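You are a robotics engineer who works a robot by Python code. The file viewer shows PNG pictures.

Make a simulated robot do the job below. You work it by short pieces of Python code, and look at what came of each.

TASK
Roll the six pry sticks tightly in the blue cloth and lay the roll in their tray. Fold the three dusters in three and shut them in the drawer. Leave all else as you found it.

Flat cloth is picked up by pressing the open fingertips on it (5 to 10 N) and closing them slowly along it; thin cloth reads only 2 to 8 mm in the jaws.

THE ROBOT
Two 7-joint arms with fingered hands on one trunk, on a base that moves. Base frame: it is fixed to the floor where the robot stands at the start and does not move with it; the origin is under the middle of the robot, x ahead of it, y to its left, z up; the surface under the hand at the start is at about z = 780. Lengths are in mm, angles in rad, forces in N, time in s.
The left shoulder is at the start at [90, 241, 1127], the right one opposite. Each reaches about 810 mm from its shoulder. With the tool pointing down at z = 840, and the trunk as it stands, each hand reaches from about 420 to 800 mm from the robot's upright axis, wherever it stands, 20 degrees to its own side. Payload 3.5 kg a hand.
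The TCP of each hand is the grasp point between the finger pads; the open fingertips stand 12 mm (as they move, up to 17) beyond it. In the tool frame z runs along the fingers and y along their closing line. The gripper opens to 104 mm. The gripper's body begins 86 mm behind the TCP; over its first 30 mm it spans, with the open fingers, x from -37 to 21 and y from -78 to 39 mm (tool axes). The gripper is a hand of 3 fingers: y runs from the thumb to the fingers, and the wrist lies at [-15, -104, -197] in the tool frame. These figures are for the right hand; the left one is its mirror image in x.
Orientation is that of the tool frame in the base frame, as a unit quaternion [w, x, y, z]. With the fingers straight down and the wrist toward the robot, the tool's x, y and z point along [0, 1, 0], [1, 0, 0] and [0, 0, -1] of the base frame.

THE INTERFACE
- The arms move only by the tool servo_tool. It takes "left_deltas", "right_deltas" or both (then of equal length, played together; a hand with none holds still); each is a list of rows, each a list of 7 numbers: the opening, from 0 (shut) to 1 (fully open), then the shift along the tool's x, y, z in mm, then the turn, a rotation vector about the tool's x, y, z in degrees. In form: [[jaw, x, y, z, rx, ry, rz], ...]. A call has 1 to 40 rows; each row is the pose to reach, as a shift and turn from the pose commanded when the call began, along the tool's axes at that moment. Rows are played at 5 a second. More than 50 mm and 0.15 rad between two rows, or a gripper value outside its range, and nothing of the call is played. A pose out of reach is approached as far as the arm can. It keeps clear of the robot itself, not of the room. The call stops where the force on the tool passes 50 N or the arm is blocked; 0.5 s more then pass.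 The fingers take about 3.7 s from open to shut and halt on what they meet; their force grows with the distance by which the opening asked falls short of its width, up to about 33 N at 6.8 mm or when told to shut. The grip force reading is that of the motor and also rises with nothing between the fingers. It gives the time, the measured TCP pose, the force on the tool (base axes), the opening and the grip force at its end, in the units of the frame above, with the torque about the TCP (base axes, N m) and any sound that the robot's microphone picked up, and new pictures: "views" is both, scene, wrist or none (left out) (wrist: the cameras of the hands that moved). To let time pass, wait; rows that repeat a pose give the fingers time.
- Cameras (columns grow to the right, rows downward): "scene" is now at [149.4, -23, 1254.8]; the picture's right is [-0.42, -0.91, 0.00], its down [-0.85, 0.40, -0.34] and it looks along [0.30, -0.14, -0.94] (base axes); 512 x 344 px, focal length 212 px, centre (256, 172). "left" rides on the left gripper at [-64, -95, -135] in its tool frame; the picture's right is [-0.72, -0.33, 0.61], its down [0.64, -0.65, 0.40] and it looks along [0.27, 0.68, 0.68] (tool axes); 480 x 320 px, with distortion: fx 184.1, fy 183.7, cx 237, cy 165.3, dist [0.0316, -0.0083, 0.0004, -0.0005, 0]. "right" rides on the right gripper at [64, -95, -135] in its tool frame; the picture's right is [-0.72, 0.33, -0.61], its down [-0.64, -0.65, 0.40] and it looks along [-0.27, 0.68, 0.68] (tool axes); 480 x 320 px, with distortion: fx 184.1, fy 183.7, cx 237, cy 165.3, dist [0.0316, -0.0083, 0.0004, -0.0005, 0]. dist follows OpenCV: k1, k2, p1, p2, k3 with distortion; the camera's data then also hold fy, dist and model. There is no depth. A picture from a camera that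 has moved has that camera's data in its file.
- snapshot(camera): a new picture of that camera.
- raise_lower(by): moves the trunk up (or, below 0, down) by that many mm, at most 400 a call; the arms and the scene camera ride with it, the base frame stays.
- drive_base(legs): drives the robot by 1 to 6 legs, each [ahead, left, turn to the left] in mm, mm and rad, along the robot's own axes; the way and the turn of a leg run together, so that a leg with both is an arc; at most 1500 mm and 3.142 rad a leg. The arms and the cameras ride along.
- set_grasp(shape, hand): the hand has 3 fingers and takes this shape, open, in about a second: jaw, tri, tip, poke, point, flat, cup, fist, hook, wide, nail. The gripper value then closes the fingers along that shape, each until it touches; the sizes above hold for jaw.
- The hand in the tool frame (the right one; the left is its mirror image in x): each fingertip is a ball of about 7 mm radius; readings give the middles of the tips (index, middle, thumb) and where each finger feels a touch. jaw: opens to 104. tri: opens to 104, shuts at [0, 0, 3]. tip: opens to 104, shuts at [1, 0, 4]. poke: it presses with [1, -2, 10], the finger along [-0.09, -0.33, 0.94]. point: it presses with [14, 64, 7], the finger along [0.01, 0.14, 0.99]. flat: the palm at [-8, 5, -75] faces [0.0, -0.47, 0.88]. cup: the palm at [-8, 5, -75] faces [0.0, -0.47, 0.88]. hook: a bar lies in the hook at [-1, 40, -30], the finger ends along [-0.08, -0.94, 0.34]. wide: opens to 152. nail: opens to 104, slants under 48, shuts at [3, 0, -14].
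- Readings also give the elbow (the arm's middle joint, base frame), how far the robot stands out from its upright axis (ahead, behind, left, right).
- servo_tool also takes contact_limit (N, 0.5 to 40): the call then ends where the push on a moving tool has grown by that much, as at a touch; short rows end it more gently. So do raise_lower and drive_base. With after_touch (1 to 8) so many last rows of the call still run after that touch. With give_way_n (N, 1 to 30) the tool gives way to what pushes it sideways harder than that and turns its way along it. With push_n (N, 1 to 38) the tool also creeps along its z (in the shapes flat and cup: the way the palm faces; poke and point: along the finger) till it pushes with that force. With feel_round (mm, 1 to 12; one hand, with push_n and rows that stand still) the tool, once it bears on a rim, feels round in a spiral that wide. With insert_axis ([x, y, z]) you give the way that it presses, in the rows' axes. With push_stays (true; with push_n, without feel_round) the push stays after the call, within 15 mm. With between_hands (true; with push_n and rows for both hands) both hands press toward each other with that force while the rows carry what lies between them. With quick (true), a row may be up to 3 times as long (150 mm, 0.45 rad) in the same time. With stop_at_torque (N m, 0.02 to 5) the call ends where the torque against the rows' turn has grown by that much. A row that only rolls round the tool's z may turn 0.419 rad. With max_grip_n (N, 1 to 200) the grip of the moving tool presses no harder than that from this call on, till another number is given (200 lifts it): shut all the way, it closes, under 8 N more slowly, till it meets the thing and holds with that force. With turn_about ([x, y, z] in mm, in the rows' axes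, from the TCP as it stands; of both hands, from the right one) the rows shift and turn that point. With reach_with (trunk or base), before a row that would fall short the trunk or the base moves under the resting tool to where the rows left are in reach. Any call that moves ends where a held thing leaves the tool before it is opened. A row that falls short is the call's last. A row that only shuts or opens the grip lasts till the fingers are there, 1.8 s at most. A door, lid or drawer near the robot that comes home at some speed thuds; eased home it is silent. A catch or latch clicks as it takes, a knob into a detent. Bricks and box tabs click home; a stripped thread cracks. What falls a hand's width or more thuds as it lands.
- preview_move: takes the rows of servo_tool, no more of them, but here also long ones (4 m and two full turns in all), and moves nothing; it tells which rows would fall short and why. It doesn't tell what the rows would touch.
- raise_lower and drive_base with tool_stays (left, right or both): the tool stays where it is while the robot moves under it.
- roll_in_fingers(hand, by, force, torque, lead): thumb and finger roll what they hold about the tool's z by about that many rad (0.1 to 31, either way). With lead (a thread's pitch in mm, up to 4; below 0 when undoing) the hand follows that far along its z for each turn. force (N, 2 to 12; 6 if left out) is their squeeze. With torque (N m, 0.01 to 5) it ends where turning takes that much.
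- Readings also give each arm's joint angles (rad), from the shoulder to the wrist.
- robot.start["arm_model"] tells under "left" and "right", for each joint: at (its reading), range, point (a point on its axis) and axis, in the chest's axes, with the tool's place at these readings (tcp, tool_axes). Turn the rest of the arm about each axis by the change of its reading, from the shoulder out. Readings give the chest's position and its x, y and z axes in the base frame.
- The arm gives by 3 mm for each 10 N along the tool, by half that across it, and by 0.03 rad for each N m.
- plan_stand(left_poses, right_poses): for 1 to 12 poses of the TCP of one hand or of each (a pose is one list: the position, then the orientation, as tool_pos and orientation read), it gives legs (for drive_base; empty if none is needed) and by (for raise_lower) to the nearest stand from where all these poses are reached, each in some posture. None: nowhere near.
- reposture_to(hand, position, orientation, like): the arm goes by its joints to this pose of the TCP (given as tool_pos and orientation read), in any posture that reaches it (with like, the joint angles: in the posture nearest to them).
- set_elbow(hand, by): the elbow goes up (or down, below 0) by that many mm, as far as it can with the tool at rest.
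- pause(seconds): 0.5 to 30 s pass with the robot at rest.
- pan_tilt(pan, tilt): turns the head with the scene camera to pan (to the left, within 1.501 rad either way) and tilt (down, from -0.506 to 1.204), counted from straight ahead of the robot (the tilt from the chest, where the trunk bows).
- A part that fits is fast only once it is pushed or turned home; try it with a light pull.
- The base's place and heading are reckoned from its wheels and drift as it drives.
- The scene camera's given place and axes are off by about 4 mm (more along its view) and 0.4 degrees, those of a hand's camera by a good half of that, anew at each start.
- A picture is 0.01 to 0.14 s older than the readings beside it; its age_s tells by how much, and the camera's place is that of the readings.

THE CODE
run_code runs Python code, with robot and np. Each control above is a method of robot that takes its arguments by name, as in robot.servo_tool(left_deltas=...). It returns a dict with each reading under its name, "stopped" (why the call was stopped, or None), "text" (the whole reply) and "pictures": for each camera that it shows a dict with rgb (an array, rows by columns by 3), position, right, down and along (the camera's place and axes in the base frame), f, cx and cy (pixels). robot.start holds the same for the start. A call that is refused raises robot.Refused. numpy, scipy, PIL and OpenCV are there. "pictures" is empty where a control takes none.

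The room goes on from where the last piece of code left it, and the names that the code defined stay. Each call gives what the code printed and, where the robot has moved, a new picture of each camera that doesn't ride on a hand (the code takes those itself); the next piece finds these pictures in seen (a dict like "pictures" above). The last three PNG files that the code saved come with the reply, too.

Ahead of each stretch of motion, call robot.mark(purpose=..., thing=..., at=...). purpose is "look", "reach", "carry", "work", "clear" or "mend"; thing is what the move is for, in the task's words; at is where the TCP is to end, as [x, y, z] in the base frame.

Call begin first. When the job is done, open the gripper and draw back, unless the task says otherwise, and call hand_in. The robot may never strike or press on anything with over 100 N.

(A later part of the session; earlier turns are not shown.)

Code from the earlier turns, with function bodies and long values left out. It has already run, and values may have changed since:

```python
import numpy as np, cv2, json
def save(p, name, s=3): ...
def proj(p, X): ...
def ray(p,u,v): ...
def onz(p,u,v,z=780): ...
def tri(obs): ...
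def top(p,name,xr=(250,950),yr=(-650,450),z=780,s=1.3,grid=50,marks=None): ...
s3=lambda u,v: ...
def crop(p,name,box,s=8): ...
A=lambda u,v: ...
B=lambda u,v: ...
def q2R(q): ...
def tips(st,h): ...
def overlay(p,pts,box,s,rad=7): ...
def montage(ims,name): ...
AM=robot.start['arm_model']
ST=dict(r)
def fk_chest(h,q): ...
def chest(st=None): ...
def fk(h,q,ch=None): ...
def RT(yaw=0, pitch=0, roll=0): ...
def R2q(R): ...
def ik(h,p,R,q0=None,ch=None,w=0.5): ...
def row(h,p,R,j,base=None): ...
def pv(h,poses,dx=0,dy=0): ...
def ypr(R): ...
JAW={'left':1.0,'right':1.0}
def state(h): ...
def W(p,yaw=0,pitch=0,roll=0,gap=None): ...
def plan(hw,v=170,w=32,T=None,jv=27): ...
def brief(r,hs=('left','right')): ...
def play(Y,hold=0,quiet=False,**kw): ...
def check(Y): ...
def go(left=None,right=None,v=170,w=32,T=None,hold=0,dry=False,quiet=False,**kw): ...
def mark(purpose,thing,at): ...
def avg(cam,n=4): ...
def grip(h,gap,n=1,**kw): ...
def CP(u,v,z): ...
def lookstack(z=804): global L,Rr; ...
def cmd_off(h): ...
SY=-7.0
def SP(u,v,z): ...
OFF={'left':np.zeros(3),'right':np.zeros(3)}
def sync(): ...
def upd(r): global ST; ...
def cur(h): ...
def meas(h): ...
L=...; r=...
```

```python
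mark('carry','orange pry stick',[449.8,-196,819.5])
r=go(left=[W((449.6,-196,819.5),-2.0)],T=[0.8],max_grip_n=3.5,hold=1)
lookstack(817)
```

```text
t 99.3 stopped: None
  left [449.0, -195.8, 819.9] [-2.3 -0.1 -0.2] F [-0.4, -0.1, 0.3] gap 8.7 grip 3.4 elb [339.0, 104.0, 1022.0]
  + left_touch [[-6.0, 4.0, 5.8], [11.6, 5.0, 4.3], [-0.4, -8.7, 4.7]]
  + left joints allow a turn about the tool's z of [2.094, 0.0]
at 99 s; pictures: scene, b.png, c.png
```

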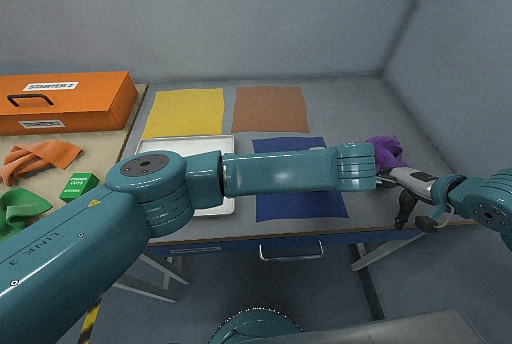

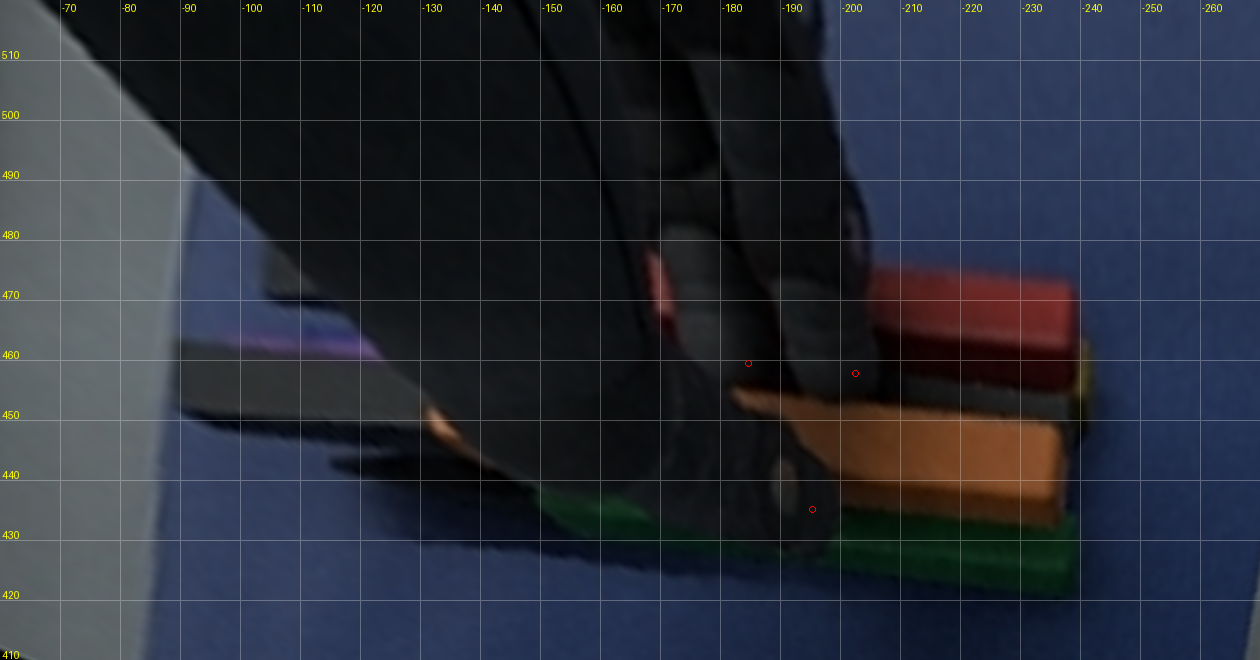

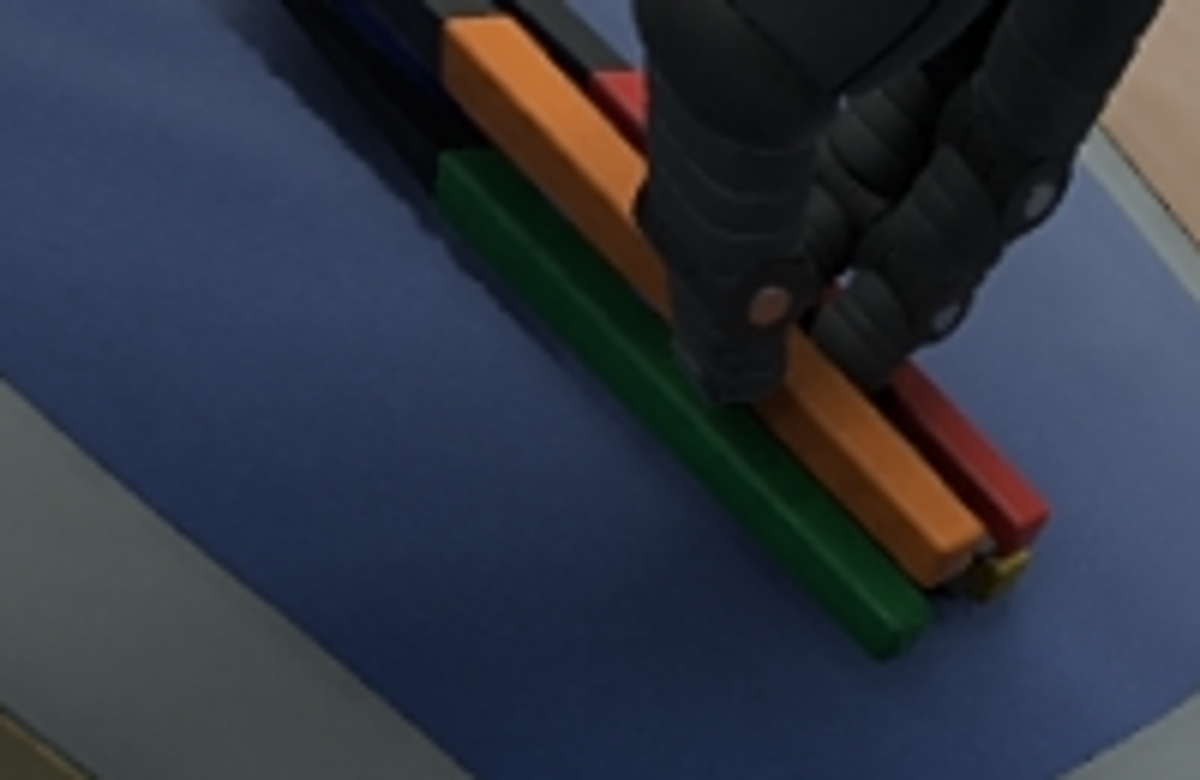

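```python
p=cur('left')[0]
mark('clear','orange pry stick',[420,-70,850])
r=grip('left',19)
r=go(left=[W(p+[0,2,22],-3),W((420,-75,850),-18,gap=30)],v=[70,150])
L=avg('left'); save(L,'a.png'); top(L,'b.png',xr=(340,520),yr=(-290,-20),z=807,s=4.5,grid=10)
Rr=avg('right'); crop(Rr,'c.png',(20,0,220,130),6)
```

```text
t 100.5 stopped: None
  left [449.2, -195.7, 819.9] [-2.3 -0.1 -0.2] F [-0.2, 0.0, 0.1] gap 18.0 grip 0.0 elb [339.0, 104.0, 1022.0]
  + left_mean force [-0.25, -0.01, 0.2]
  + right_mean force [0.24, -0.09, -0.71]
  + left joints allow a turn about the tool's z of [2.094, 0.0]
t 102.4 stopped: None
  left [419.7, -74.9, 850.2] [-17.8   0.2  -0.1] F [-0.1, -0.6, -0.2] gap 28.8 grip 0.1 elb [376.0, 246.0, 1025.9]
  + left joints allow a turn about the tool's z of [3.316, -1.745]
at 102 s; pictures: scene, a.png, b.png, c.png
```

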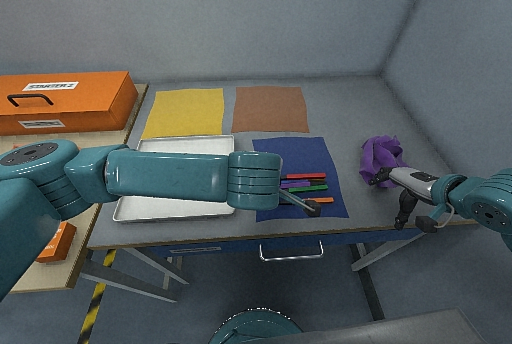

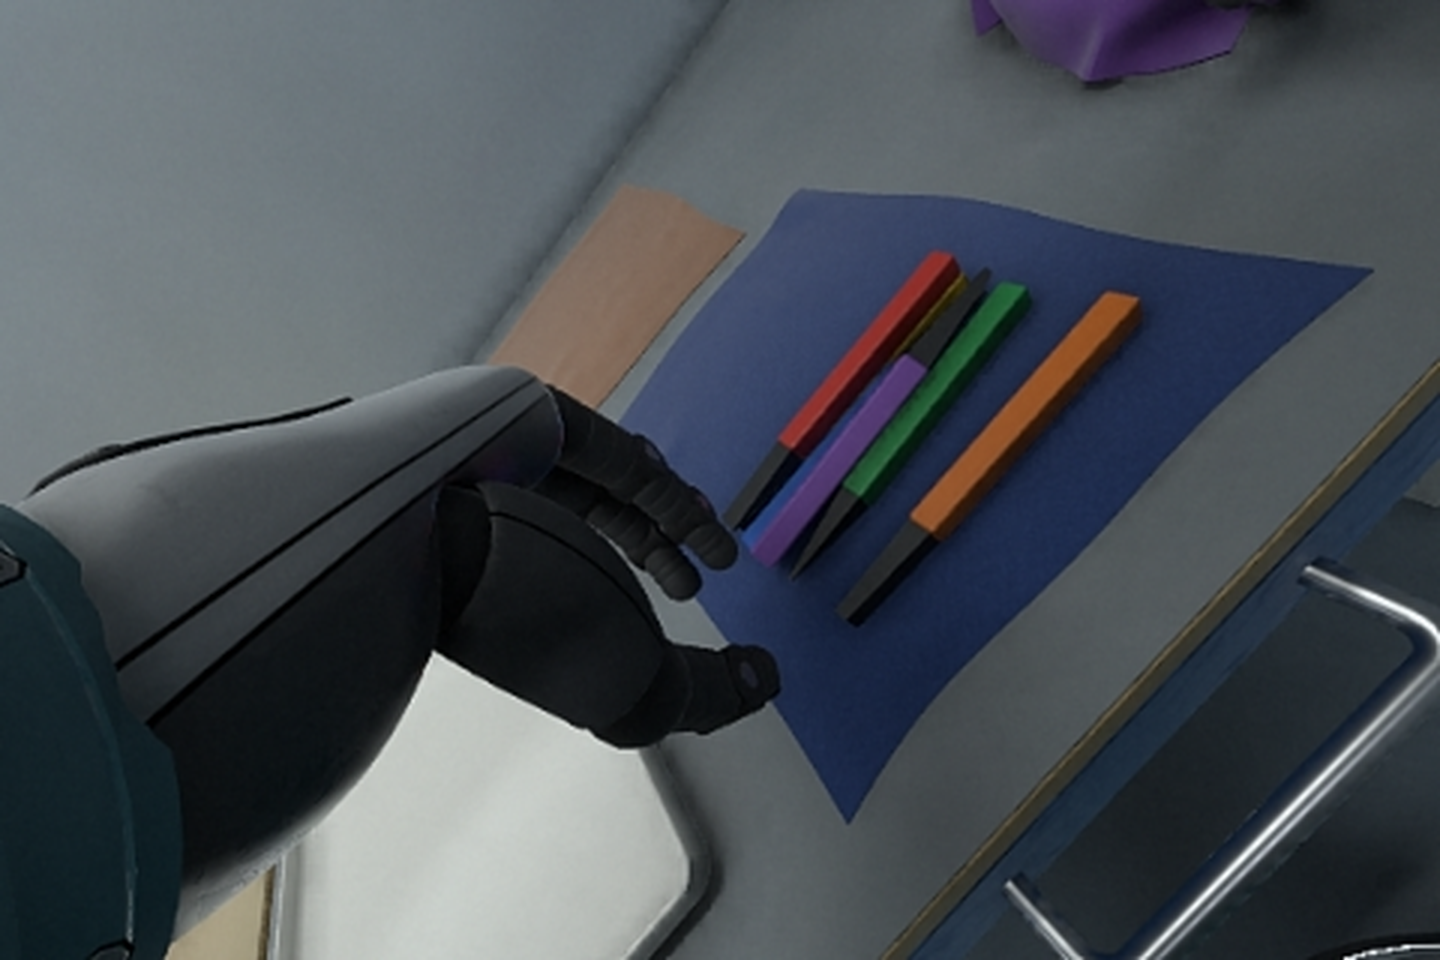

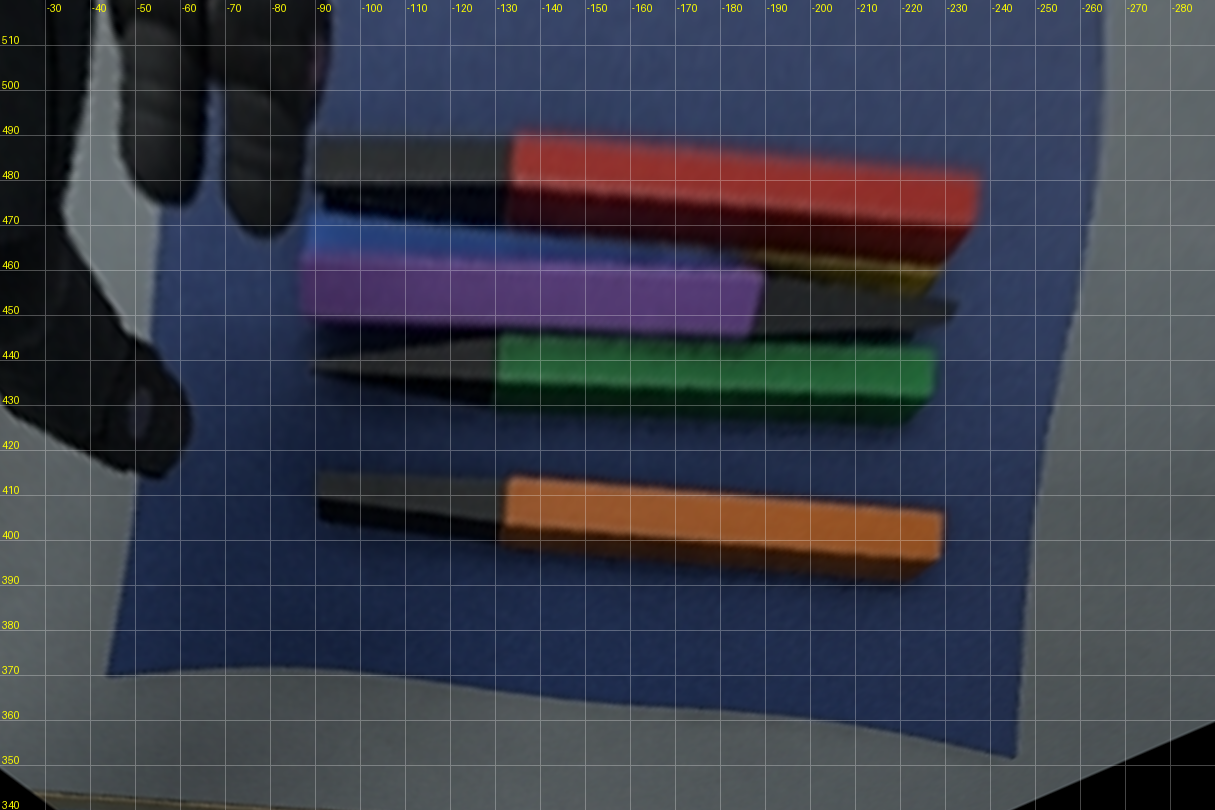

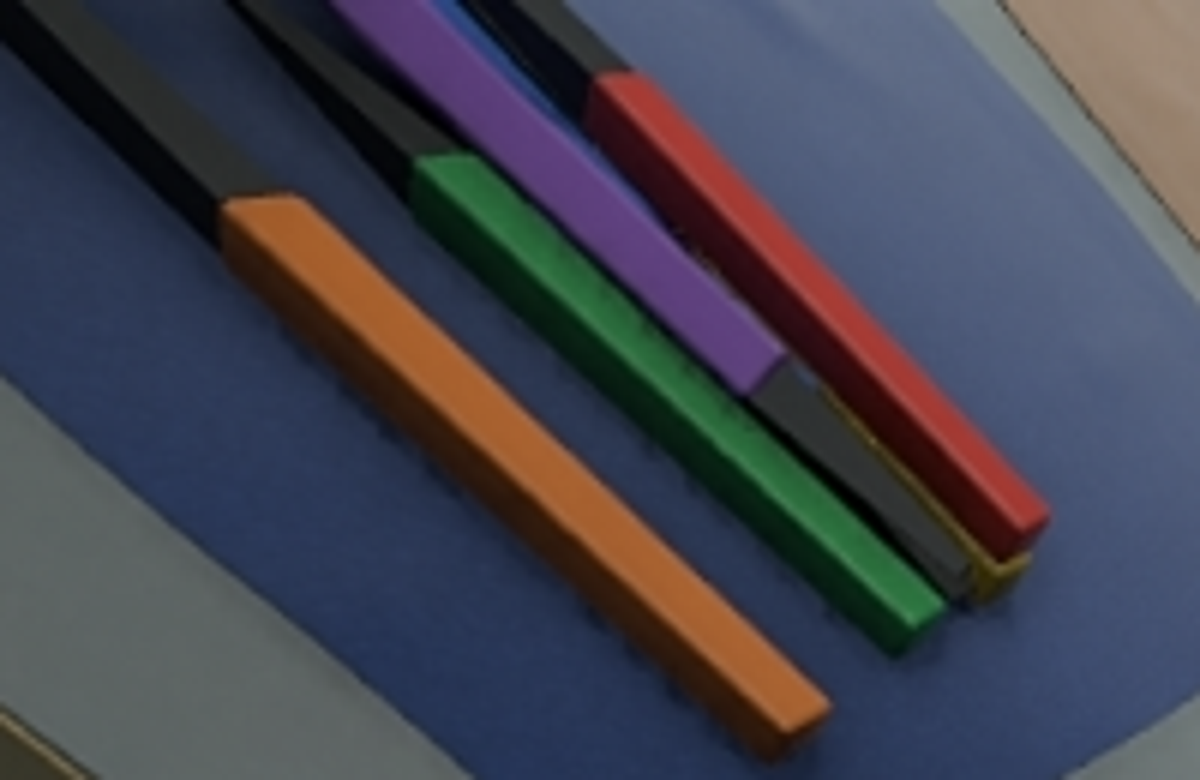

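```python
mark('mend','orange pry stick',[408.5,-173.4,797.3])
r=go(left=[W((409,-165,828),-6,gap=21),W((408.5,-173.4,812),-4.4),W((408.5,-173.4,797.3),-4.4)],v=[140,70,40],max_grip_n=8)
r=grip('left',0,1,max_grip_n=8)
if r['left_finger_gap']>6:
    tgt=np.array([469.5,-173.5,821])
    mark('mend','orange pry stick',tgt)
    r=go(left=[W((414,-173.4,822),-4.6),W((445,-173.5,832),-5),W(tgt,-5.5)],v=[70,90,60],hold=1,max_grip_n=3.5)
    lookstack(819)
```

```text
t 104.3 stopped: None
  left [408.1, -173.3, 796.4] [-4.5 -0.3  0.5] F [0.0, 0.1, 0.0] gap 22.2 grip 0.0 elb [340.0, 126.0, 1001.0]
  + left joints allow a turn about the tool's z of [2.443, -0.175]
t 105.7 stopped: None
  left [408.3, -173.1, 796.9] [-4.5 -0.3  0.5] F [-0.2, -0.1, 0.3] gap 8.7 grip 8.2 elb [340.0, 126.0, 1001.0]
  + left_mean force [-0.08, -0.2, 0.3]
  + left_touch [[-5.8, 5.3, 3.8], [11.6, 4.8, 4.1], [0.9, -7.1, 3.8]]
  + right_mean force [0.57, -0.09, -0.37]
  + left joints allow a turn about the tool's z of [2.443, -0.175]
t 107.5 stopped: None
  left [469.6, -173.4, 820.7] [-5.3 -0.   0. ] F [-0.3, -0.1, -0.1] gap 7.8 grip 3.0 elb [351.0, 131.0, 1018.0]
  + left_touch [[-6.2, 5.1, 5.0], [10.4, 3.9, 4.8], [-0.3, -8.8, 5.0]]
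  + left joints allow a turn about the tool's z of [2.094, -0.349]
at 108 s; pictures: scene, b.png, c.png
```

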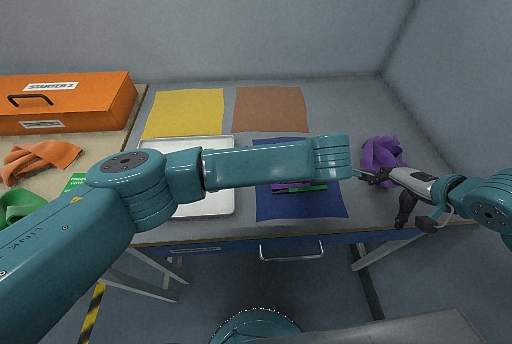

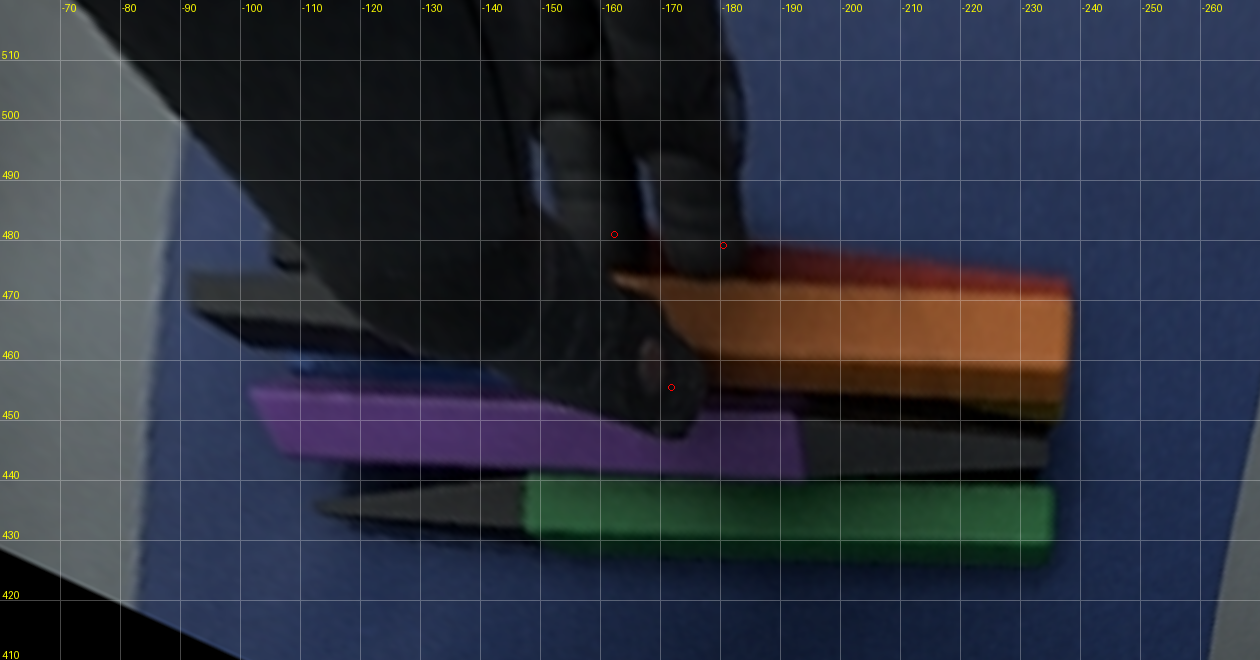

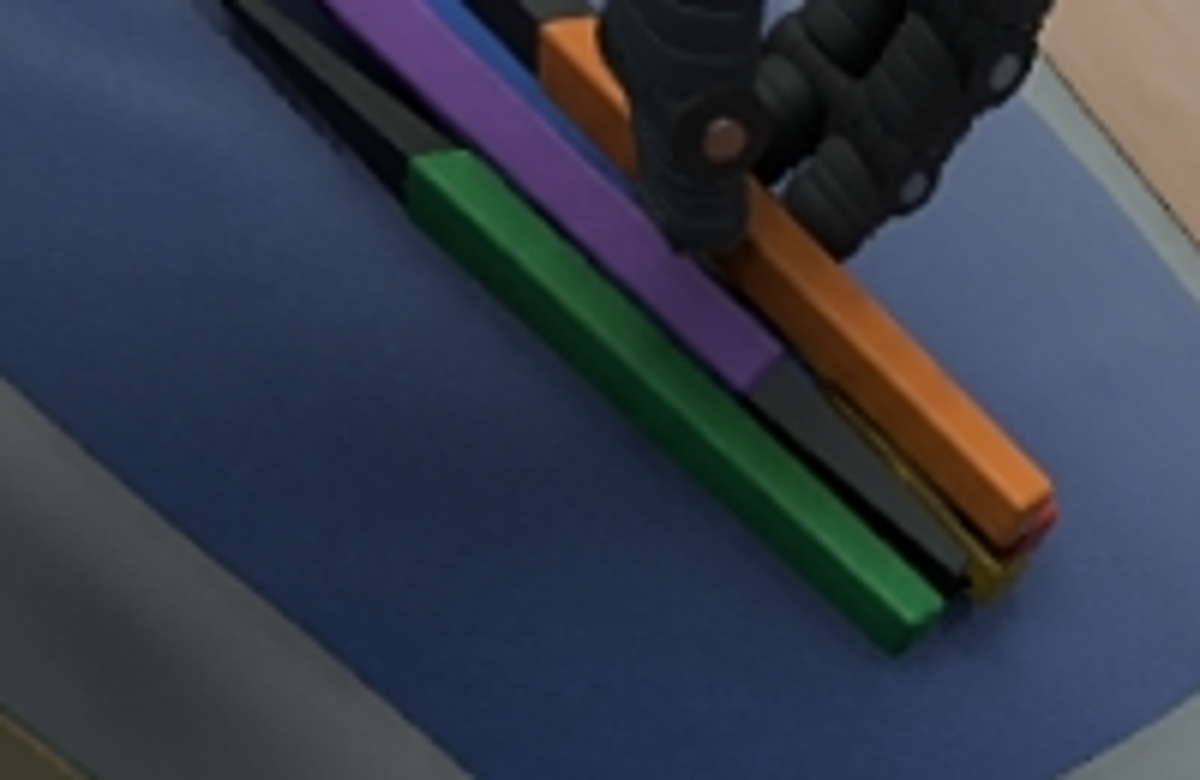

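```python
def chz(dz=0,dx=0,dy=0):
    c,C=chest(); return (c+[dx,dy,dz],C)
def trace(h,poses,ch=None,q0=None,verbose=True):
    q=np.array(ST[h+'_joint angles'] if q0 is None else q0); rg=np.array(AM[h]['range'])
    for x in poses:
        q,e,el=ik(h,np.array(x[:3]),RT(*x[3:6]),q,ch)
        m=np.minimum(q-rg[:,0],rg[:,1]-q)
        if verbose: print('  ',h[0],np.round(x[:6]).astype(int),'err %.1f'%e,'margin %.2f j%d'%(m.min(),m.argmin()+1),'elb',el.round(), 'q4 %.2f q6 %.2f'%(q[3],q[5]))
    return q
for dz in [0,100,170]:
    print('dz',dz)
    trace('left',[W((392,-80,796),-17),W((450,-85,850),-10,-20,-6),W((505,-90,815),-5,-35,-10),W((480,-130,800),-5,15,-15),W((500,-130,820),-5,-55,-15)],chz(dz))
    trace('right',[W((378,-232,796),7),W((440,-238,850),0,-20,6),W((490,-242,815),-5,-35,10),W((480,-165,800),-5,15),W((500,-165,820),-5,-30),W((500,-165,820),-5,-60),W((600,-175,800),-5,15),W((620,-175,820),-5,-60)],chz(dz))
print(RT(0,0,10)@np.array([64,-95,-135]))
```

```text
dz 0
   l [392 -80 796 -17   0   0] err 0.0 margin 0.38 j6 elb [361. 237. 993.] q4 1.97 q6 -1.63
   l [450 -85 850 -10 -20  -6] err 0.0 margin 0.39 j6 elb [ 373.  226. 1020.] q4 1.61 q6 -1.62
   l [505 -90 815  -5 -35 -10] err 0.0 margin 0.30 j2 elb [ 368.  182. 1022.] q4 1.01 q6 -1.52
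   l [ 480 -130  800   -5   15  -15] err 0.0 margin 0.46 j2 elb [331. 228. 944.] q4 1.73 q6 -1.40
   l [ 500 -130  820   -5  -55  -15] err 20.9 margin 0.01 j2 elb [ 351.   99. 1068.] q4 0.31 q6 -1.48
   r [ 378 -232  796    7    0    0] err 6.9 margin 0.01 j4 elb [  84. -432.  892.] q4 2.50 q6 -1.48
   r [ 440 -238  850    0  -20    6] err 0.0 margin 0.01 j6 elb [ 220. -393.  900.] q4 2.16 q6 -2.00
   r [ 490 -242  815   -5  -35   10] err 0.0 margin 0.02 j6 elb [ 266. -364.  914.] q4 1.66 q6 -1.99
   r [ 480 -165  800   -5   15    0] err 0.0 margin 0.24 j4 elb [ 162. -368.  862.] q4 2.27 q6 -1.48
   r [ 500 -165  820   -5  -30    0] err 0.0 margin 0.01 j6 elb [ 299. -326.  925.] q4 1.68 q6 -2.00
   r [ 500 -165  820   -5  -60    0] err 0.0 margin 0.01 j6 elb [ 359. -300. 1001.] q4 0.95 q6 -2.00
   r [ 600 -175  800   -5   15    0] err 0.0 margin 0.68 j4 elb [ 267. -389.  931.] q4 1.84 q6 -1.28
   r [ 620 -175  820   -5  -60    0] err 61.9 margin 0.16 j4 elb [ 388. -223. 1077.] q4 0.20 q6 -1.75
dz 100
   l [392 -80 796 -17   0   0] err 0.0 margin 0.48 j2 elb [ 337.  235. 1052.] q4 1.75 q6 -1.41
   l [450 -85 850 -10 -20  -6] err 0.0 margin 0.45 j2 elb [ 357.  226. 1084.] q4 1.48 q6 -1.39
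   l [505 -90 815  -5 -35 -10] err 0.0 margin 0.22 j2 elb [ 347.  157. 1091.] q4 0.74 q6 -1.28
   l [ 480 -130  800   -5   15  -15] err 0.0 margin 0.43 j2 elb [ 291.  220. 1001.] q4 1.46 q6 -1.16
   l [ 500 -130  820   -5  -55  -15] err 41.7 margin 0.01 j2 elb [ 336.   99. 1122.] q4 0.26 q6 -1.31
   r [ 378 -232  796    7    0    0] err 0.0 margin 0.25 j4 elb [  23. -376.  964.] q4 2.26 q6 -1.16
   r [ 440 -238  850    0  -20    6] err 0.0 margin 0.24 j6 elb [ 165. -355.  957.] q4 2.02 q6 -1.76
   r [ 490 -242  815   -5  -35   10] err 0.0 margin 0.22 j6 elb [ 238. -328.  977.] q4 1.49 q6 -1.78
   r [ 480 -165  800   -5   15    0] err 0.0 margin 0.51 j4 elb [  87. -307.  931.] q4 2.00 q6 -1.06
   r [ 500 -165  820   -5  -30    0] err 0.0 margin 0.18 j6 elb [ 248. -258.  969.] q4 1.52 q6 -1.83
   r [ 500 -165  820   -5  -60    0] err 0.0 margin 0.14 j6 elb [ 345. -227. 1064.] q4 0.58 q6 -1.87
   r [ 600 -175  800   -5   15    0] err 0.0 margin 0.51 j2 elb [ 182. -263.  939.] q4 1.58 q6 -0.94
   r [ 620 -175  820   -5  -60    0] err 81.3 margin 0.16 j4 elb [ 377. -223. 1133.] q4 0.20 q6 -1.58
dz 170
   l [392 -80 796 -17   0   0] err 0.0 margin 0.44 j2 elb [ 315.  225. 1095.] q4 1.53 q6 -1.24
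   l [450 -85 850 -10 -20  -6] err 0.0 margin 0.41 j2 elb [ 341.  215. 1130.] q4 1.31 q6 -1.22
   l [505 -90 815  -5 -35 -10] err 5.7 margin 0.01 j2 elb [ 319.   99. 1159.] q4 0.23 q6 -1.02
   l [ 480 -130  800   -5   15  -15] err 0.0 margin 0.36 j2 elb [ 279.  199. 1064.] q4 1.18 q6 -0.98
   l [ 500 -130  820   -5  -55  -15] err 63.6 margin 0.01 j2 elb [ 322.   99. 1164.] q4 0.21 q6 -1.18
   r [ 378 -232  796    7    0    0] err 0.0 margin 0.49 j4 elb [  14. -352. 1026.] q4 2.02 q6 -0.93
   r [ 440 -238  850    0  -20    6] err 0.0 margin 0.46 j6 elb [ 142. -341. 1016.] q4 1.86 q6 -1.55
   r [ 490 -242  815   -5  -35   10] err 0.0 margin 0.43 j6 elb [ 231. -313. 1039.] q4 1.28 q6 -1.58
   r [ 480 -165  800   -5   15    0] err 0.0 margin 0.47 j2 elb [  63. -253.  996.] q4 1.75 q6 -0.75
   r [ 500 -165  820   -5  -30    0] err 0.0 margin 0.37 j2 elb [ 231. -226. 1029.] q4 1.33 q6 -1.60
   r [ 500 -165  820   -5  -60    0] err 15.8 margin 0.16 j4 elb [ 355. -215. 1152.] q4 0.20 q6 -1.54
   r [ 600 -175  800   -5   15    0] err 0.0 margin 0.34 j2 elb [ 174. -217. 1007.] q4 1.32 q6 -0.65
   r [ 620 -175  820   -5  -60    0] err 101.4 margin 0.16 j4 elb [ 366. -223. 1175.] q4 0.20 q6 -1.45
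[-95.          39.58519221 144.06253003]
at 108 s; pictures: none, as the robot has not moved
```

```python
p=meas('left')
r=go(left=[W((469.0,-173.4,819.3),-8.6)],T=[0.6])
r=grip('left',19)
mark('clear','pry sticks',[469,-173,900])
r=upd(robot.raise_lower(by=80)); brief(r)
L=avg('left'); crop(L,'a.png',(160,140,400,320),5); top(L,'b.png',xr=(340,520),yr=(-290,-20),z=807,s=4.5,grid=10)
Rr=avg('right'); crop(Rr,'c.png',(20,20,220,170),6)
```

```text
t 108.6 stopped: None
  left [468.9, -173.6, 819.0] [-8.6 -0.   0. ] F [-0.2, -0.3, 0.0] gap 7.8 grip 3.7 elb [352.0, 136.0, 1018.0]
  + left_touch [[-6.7, 4.9, 4.8], [11.5, 3.9, 4.1], [0.1, -7.8, 5.5]]
  + left joints allow a turn about the tool's z of [2.094, -0.349]
t 109.7 stopped: None
  left [468.8, -172.9, 818.9] [-8.5  0.2  0. ] F [-0.3, -0.3, 0.0] gap 16.8 grip 0.0 elb [353.0, 137.0, 1017.0]
  + left_mean force [-0.2, -0.24, 0.0]
  + right_mean force [0.58, -0.07, -0.37]
  + left joints allow a turn about the tool's z of [2.094, -0.349]
t 111.2 stopped: None
  left [469.5, -173.1, 897.8] [-8.8  0.2  0. ] F [-0.3, -0.3, -0.1] gap 17.1 grip 0.0 elb [270.0, 111.0, 1027.0]
  right [366.5, -345.6, 901.6] [ 0.2 -0.1  0.1] F [0.4, 0.2, -0.7] gap 103.5 grip 0.1 elb [18.0, -469.0, 1015.0]
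at 111 s; pictures: scene, a.png, b.png, c.png
```

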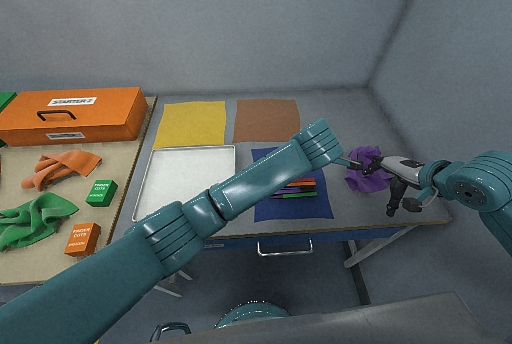

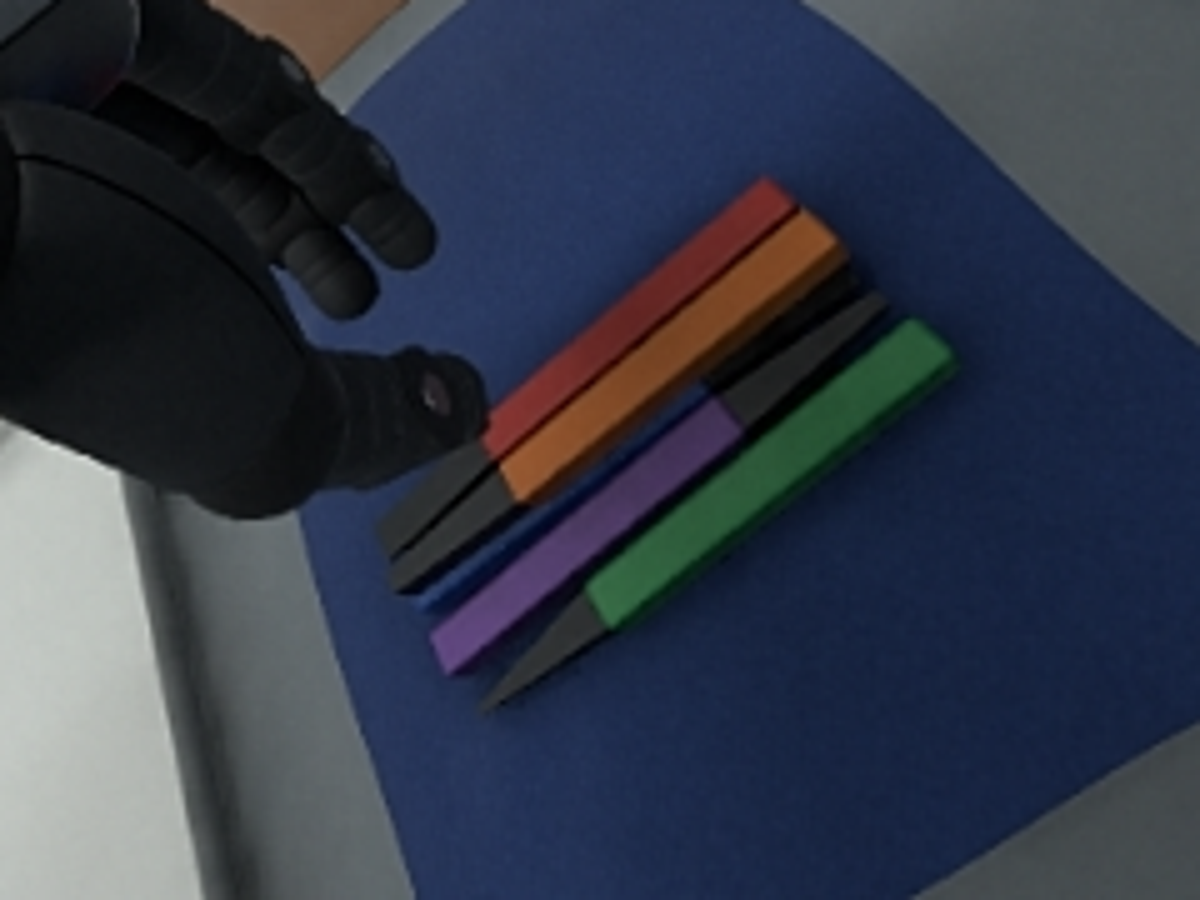

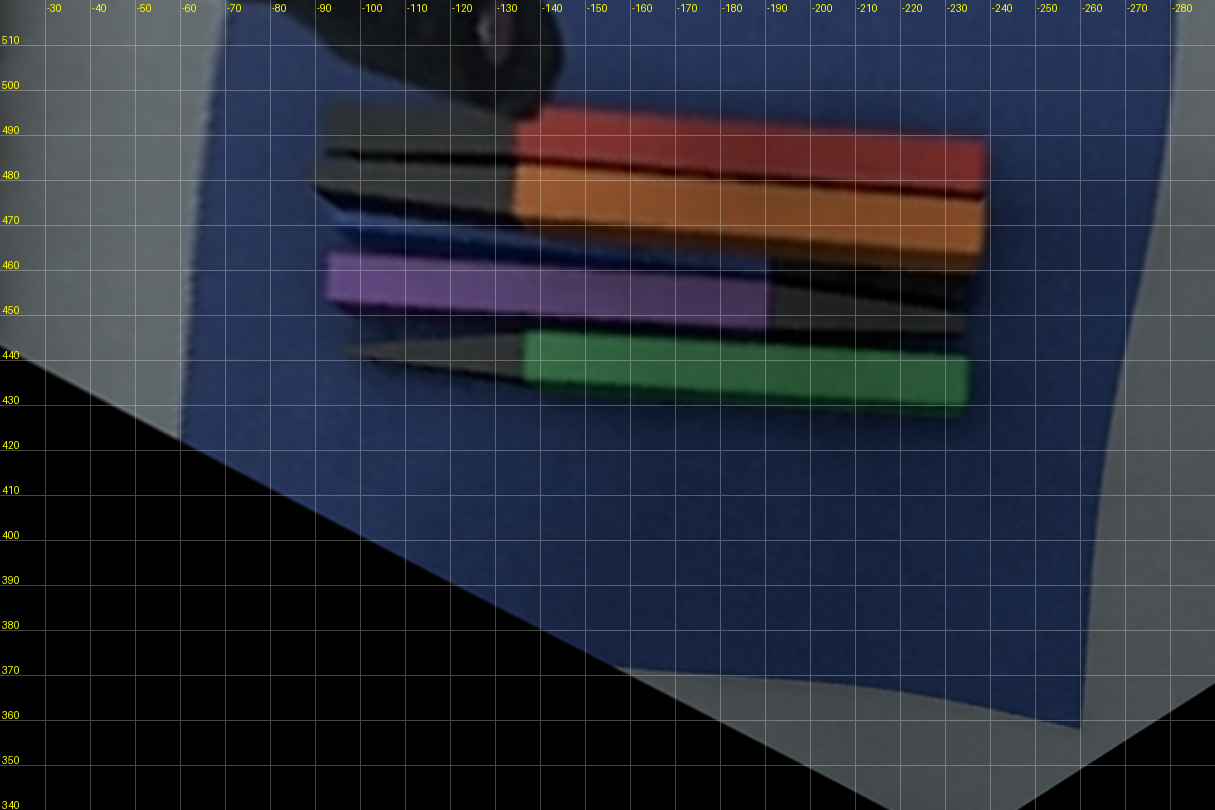

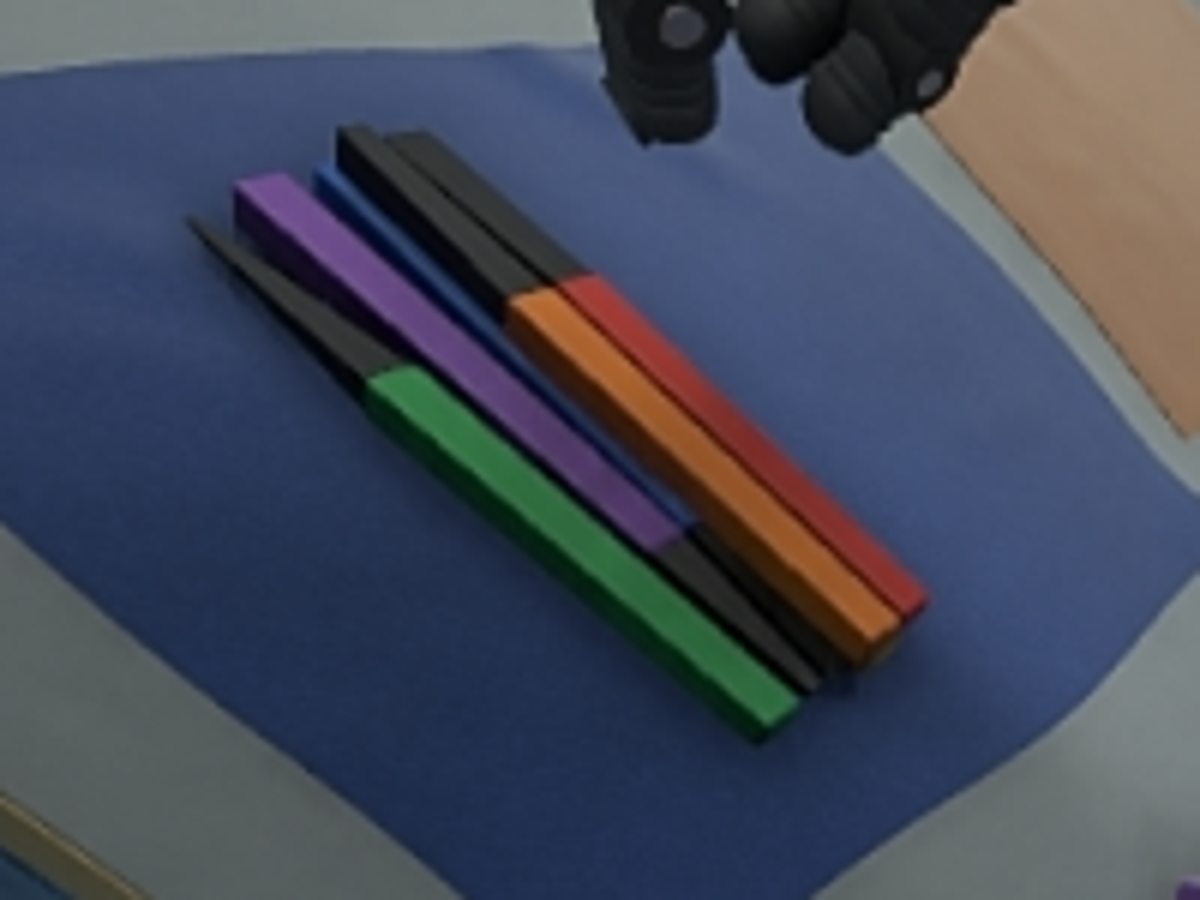

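```python
pl=np.array([376+21.,-79-2,0]); pr=np.array([362.5+21,-232-2,0])
mark('reach','near edge of the blue cloth',pl+[0,0,803])
Y=go(left=[W(pl+[20,-10,860],-16,gap=24),W(pl+[0,0,804],-17.5,gap=28)],right=[W((378,-262,868),4,gap=50),W(pr+[0,0,804],6.5,gap=28)],dry=True,T=[2.0,1.0])
r=play(Y,hold=1,max_grip_n=200)
print(r['left_fingertips'],r['right_fingertips'])
L=avg('left'); Rr=avg('right')
def tv(p,name,xr,yr,z,s,grid=10,hs=('left','right')):
    top(p,name,xr=xr,yr=yr,z=z,s=s,grid=grid,marks=[t for h in hs for t in tips(ST,h)])
tv(L,'a.png',(330,520),(-290,-20),783,4.5); tv(Rr,'b.png',(330,520),(-290,-20),783,4.5)
```

```text
15 rows every row is in reach
left fingertips at the last pose, as now bent (base frame): [[411.0, -92.0, 800.0], [416.0, -76.0, 800.0], [379.0, -76.0, 801.0]]
right fingertips at the last pose, as now bent (base frame): [[441.0, -222.0, 801.0], [444.0, -238.0, 800.0], [325.0, -241.0, 802.0]]
t 114.9 stopped: None
  left [396.8, -81.3, 804.1] [-17.5   0.1  -0.2] F [0.1, -0.4, 0.2] gap 24.0 grip 0.0 elb [280.0, 244.0, 995.0]
  right [384.1, -233.7, 804.4] [ 6.2 -0.1 -0.2] F [0.6, -0.4, 0.5] gap 38.4 grip 0.1 elb [49.0, -406.0, 955.0]
  + left joints allow a turn about the tool's z of [2.618, -0.873]
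  + right joints allow a turn about the tool's z of [1.222, -4.189]
[[-6.3, 21.0, 3.9], [11.0, 19.8, 4.1], [1.1, -21.1, 3.7]] [[5.8, 34.4, 4.0], [-11.2, 21.3, 4.5], [0.1, -23.2, 3.0]]
at 115 s; pictures: scene, a.png, b.png
```

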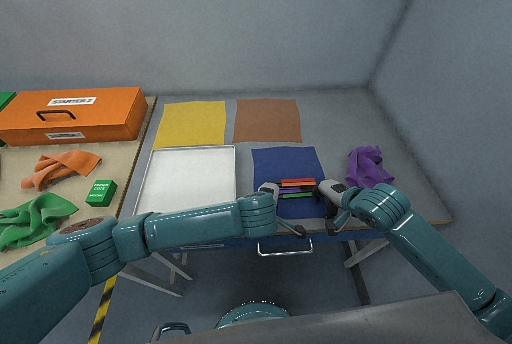

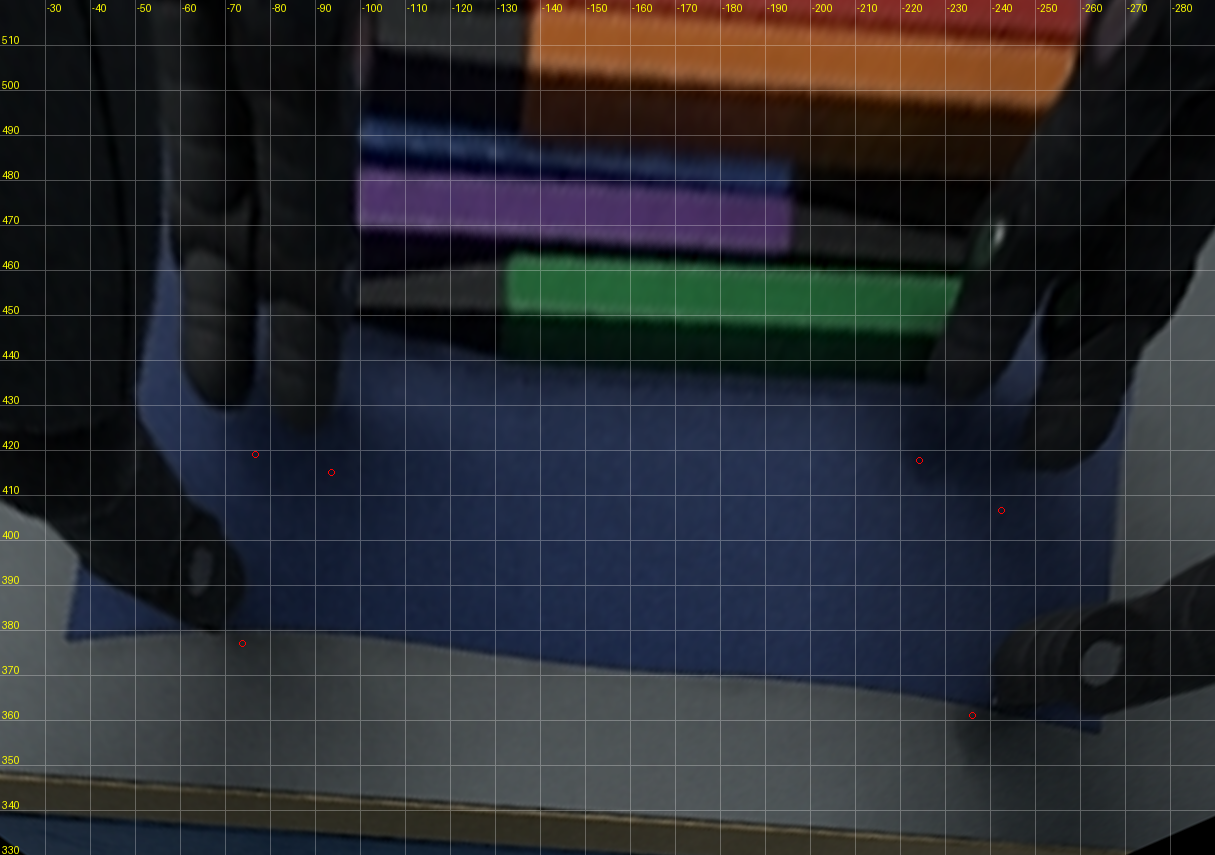

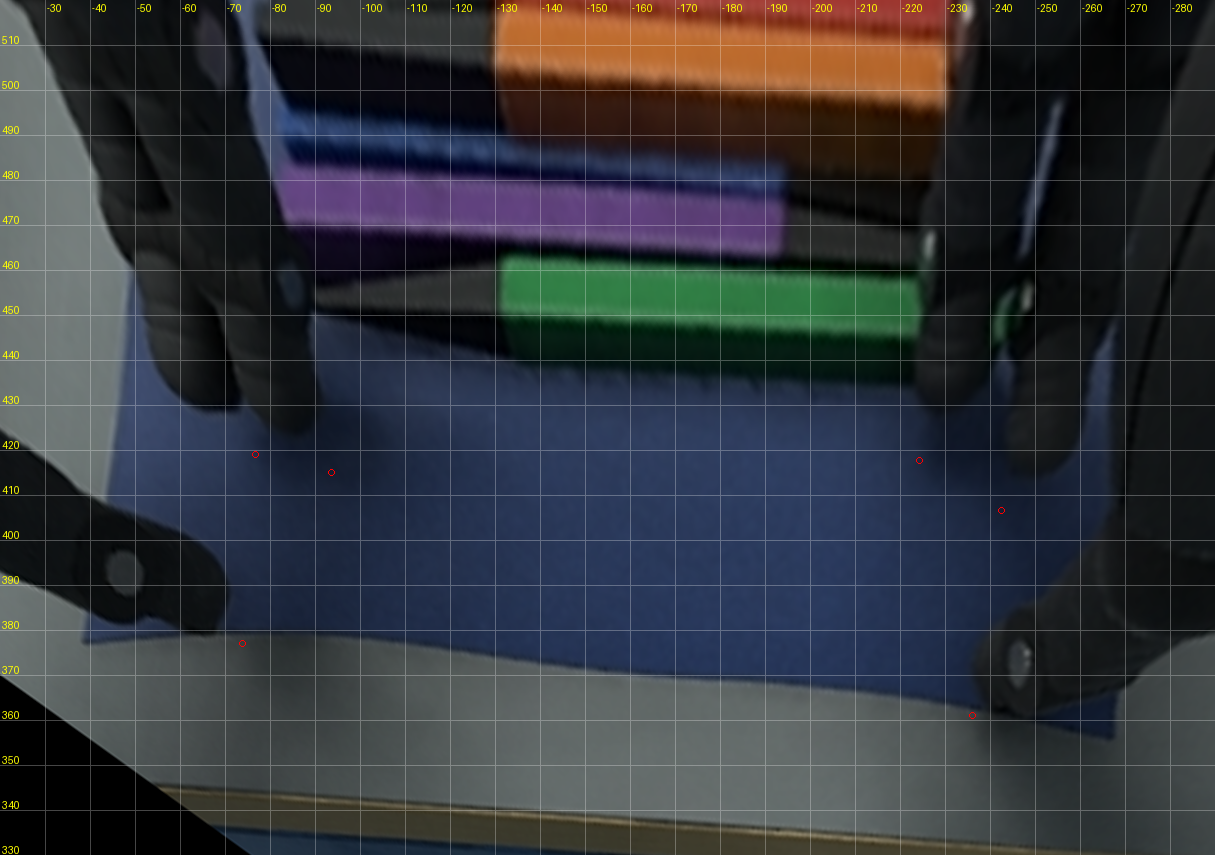

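```python
pl=np.array([401.,-81.5,0]); pr=np.array([387.5,-234,0])
r=go(left=[W(pl+[0,0,796.5],-17.5,gap=28)],right=[W(pr+[0,0,796.5],6.5,gap=28)],T=[0.8],hold=1)
print(r['left_fingertips'],r['right_fingertips'])
```

```text
t 116.2 stopped: None
  left [400.7, -81.8, 796.5] [-17.5   0.1  -0.2] F [-0.2, -0.1, -0.1] gap 24.0 grip 0.0 elb [279.0, 243.0, 994.0]
  right [387.1, -234.0, 796.3] [6.6 0.  0.3] F [0.1, 0.2, -0.2] gap 26.7 grip 0.0 elb [48.0, -406.0, 955.0]
  + left joints allow a turn about the tool's z of [2.618, -0.873]
  + right joints allow a turn about the tool's z of [1.222, -4.189]
[[-6.3, 21.0, 3.9], [11.0, 19.8, 4.1], [1.1, -21.1, 3.7]] [[5.9, 21.4, 3.6], [-11.2, 21.3, 4.5], [-0.4, -22.8, 2.3]]
at 116 s; pictures: scene
```

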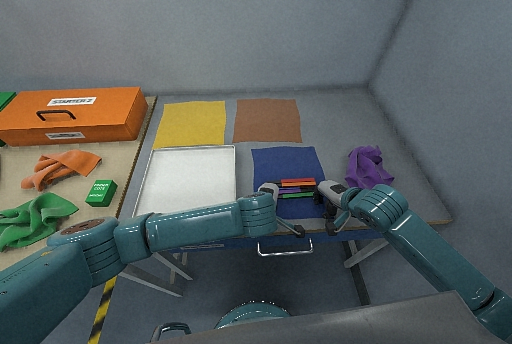

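```python
def pinch(hs,g0,adv=0,push=7,pre=5,rep=2,step=4.,**kw):
    args={}
    gs=list(np.arange(g0-step,step-0.5,-step))+[0.]
    for h in hs:
        a=adv[h] if isinstance(adv,dict) else adv
        rows=[[JAW[h],0,0,0,0,0,0]]*pre
        n=len(gs)*rep
        for i in range(n): rows.append([gs[i//rep]/104.,0,a*(i+1)/n,0,0,0,0])
        rows+=[rows[-1]]*3
        args[h+'_deltas']=rows
    r=upd(robot.servo_tool(**args,push_n=push,**kw))
    for h in hs: JAW[h]=0.
    brief(r,hs); return r
mark('reach','near edge of the blue cloth',[406,-83,794])
r=pinch(['left','right'],28,adv=5)
print(r['left_fingertips'],r['right_fingertips'],OFF)
def bright(p,g=0.7):
    q=dict(p); q['rgb']=(255*(p['rgb']/255.)**g).astype(np.uint8); return q
def wrists(s=3,g=0.7):
    global L,Rr
    L=avg('left'); Rr=avg('right'); save(bright(L,g),'a.png',s); save(bright(Rr,g),'b.png',s)
wrists()
```

```text
t 122.0 stopped: None
  left [404.7, -84.0, 790.8] [-17.6   0.2  -0.1] F [-0.7, -1.2, 6.3] gap 2.7 grip 33.0 elb [278.0, 240.0, 992.0]
  right [392.2, -232.2, 791.2] [6.6 0.3 0.3] F [-0.8, 1.6, 7.7] gap 0.9 grip 33.3 elb [51.0, -403.0, 952.0]
  + left_mean force [-1.16, -0.49, 7.22]
  + right_mean force [-0.73, 0.12, 7.77]
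  + left joints allow a turn about the tool's z of [2.443, -0.873]
  + right joints allow a turn about the tool's z of [1.222, -4.014]
[[-6.1, 4.7, 2.2], [10.2, 7.8, 3.6], [0.0, -1.2, 0.0]] [[6.2, 4.2, 2.0], [-12.2, 5.6, 2.4], [-1.6, 2.5, -0.8]] {'left': array([ 0.9586161 ,  1.17342946, -3.54227203]), 'right': array([-0.23870866, -1.43210331, -4.0110599 ])}
at 122 s; pictures: scene, a.png, b.png
```

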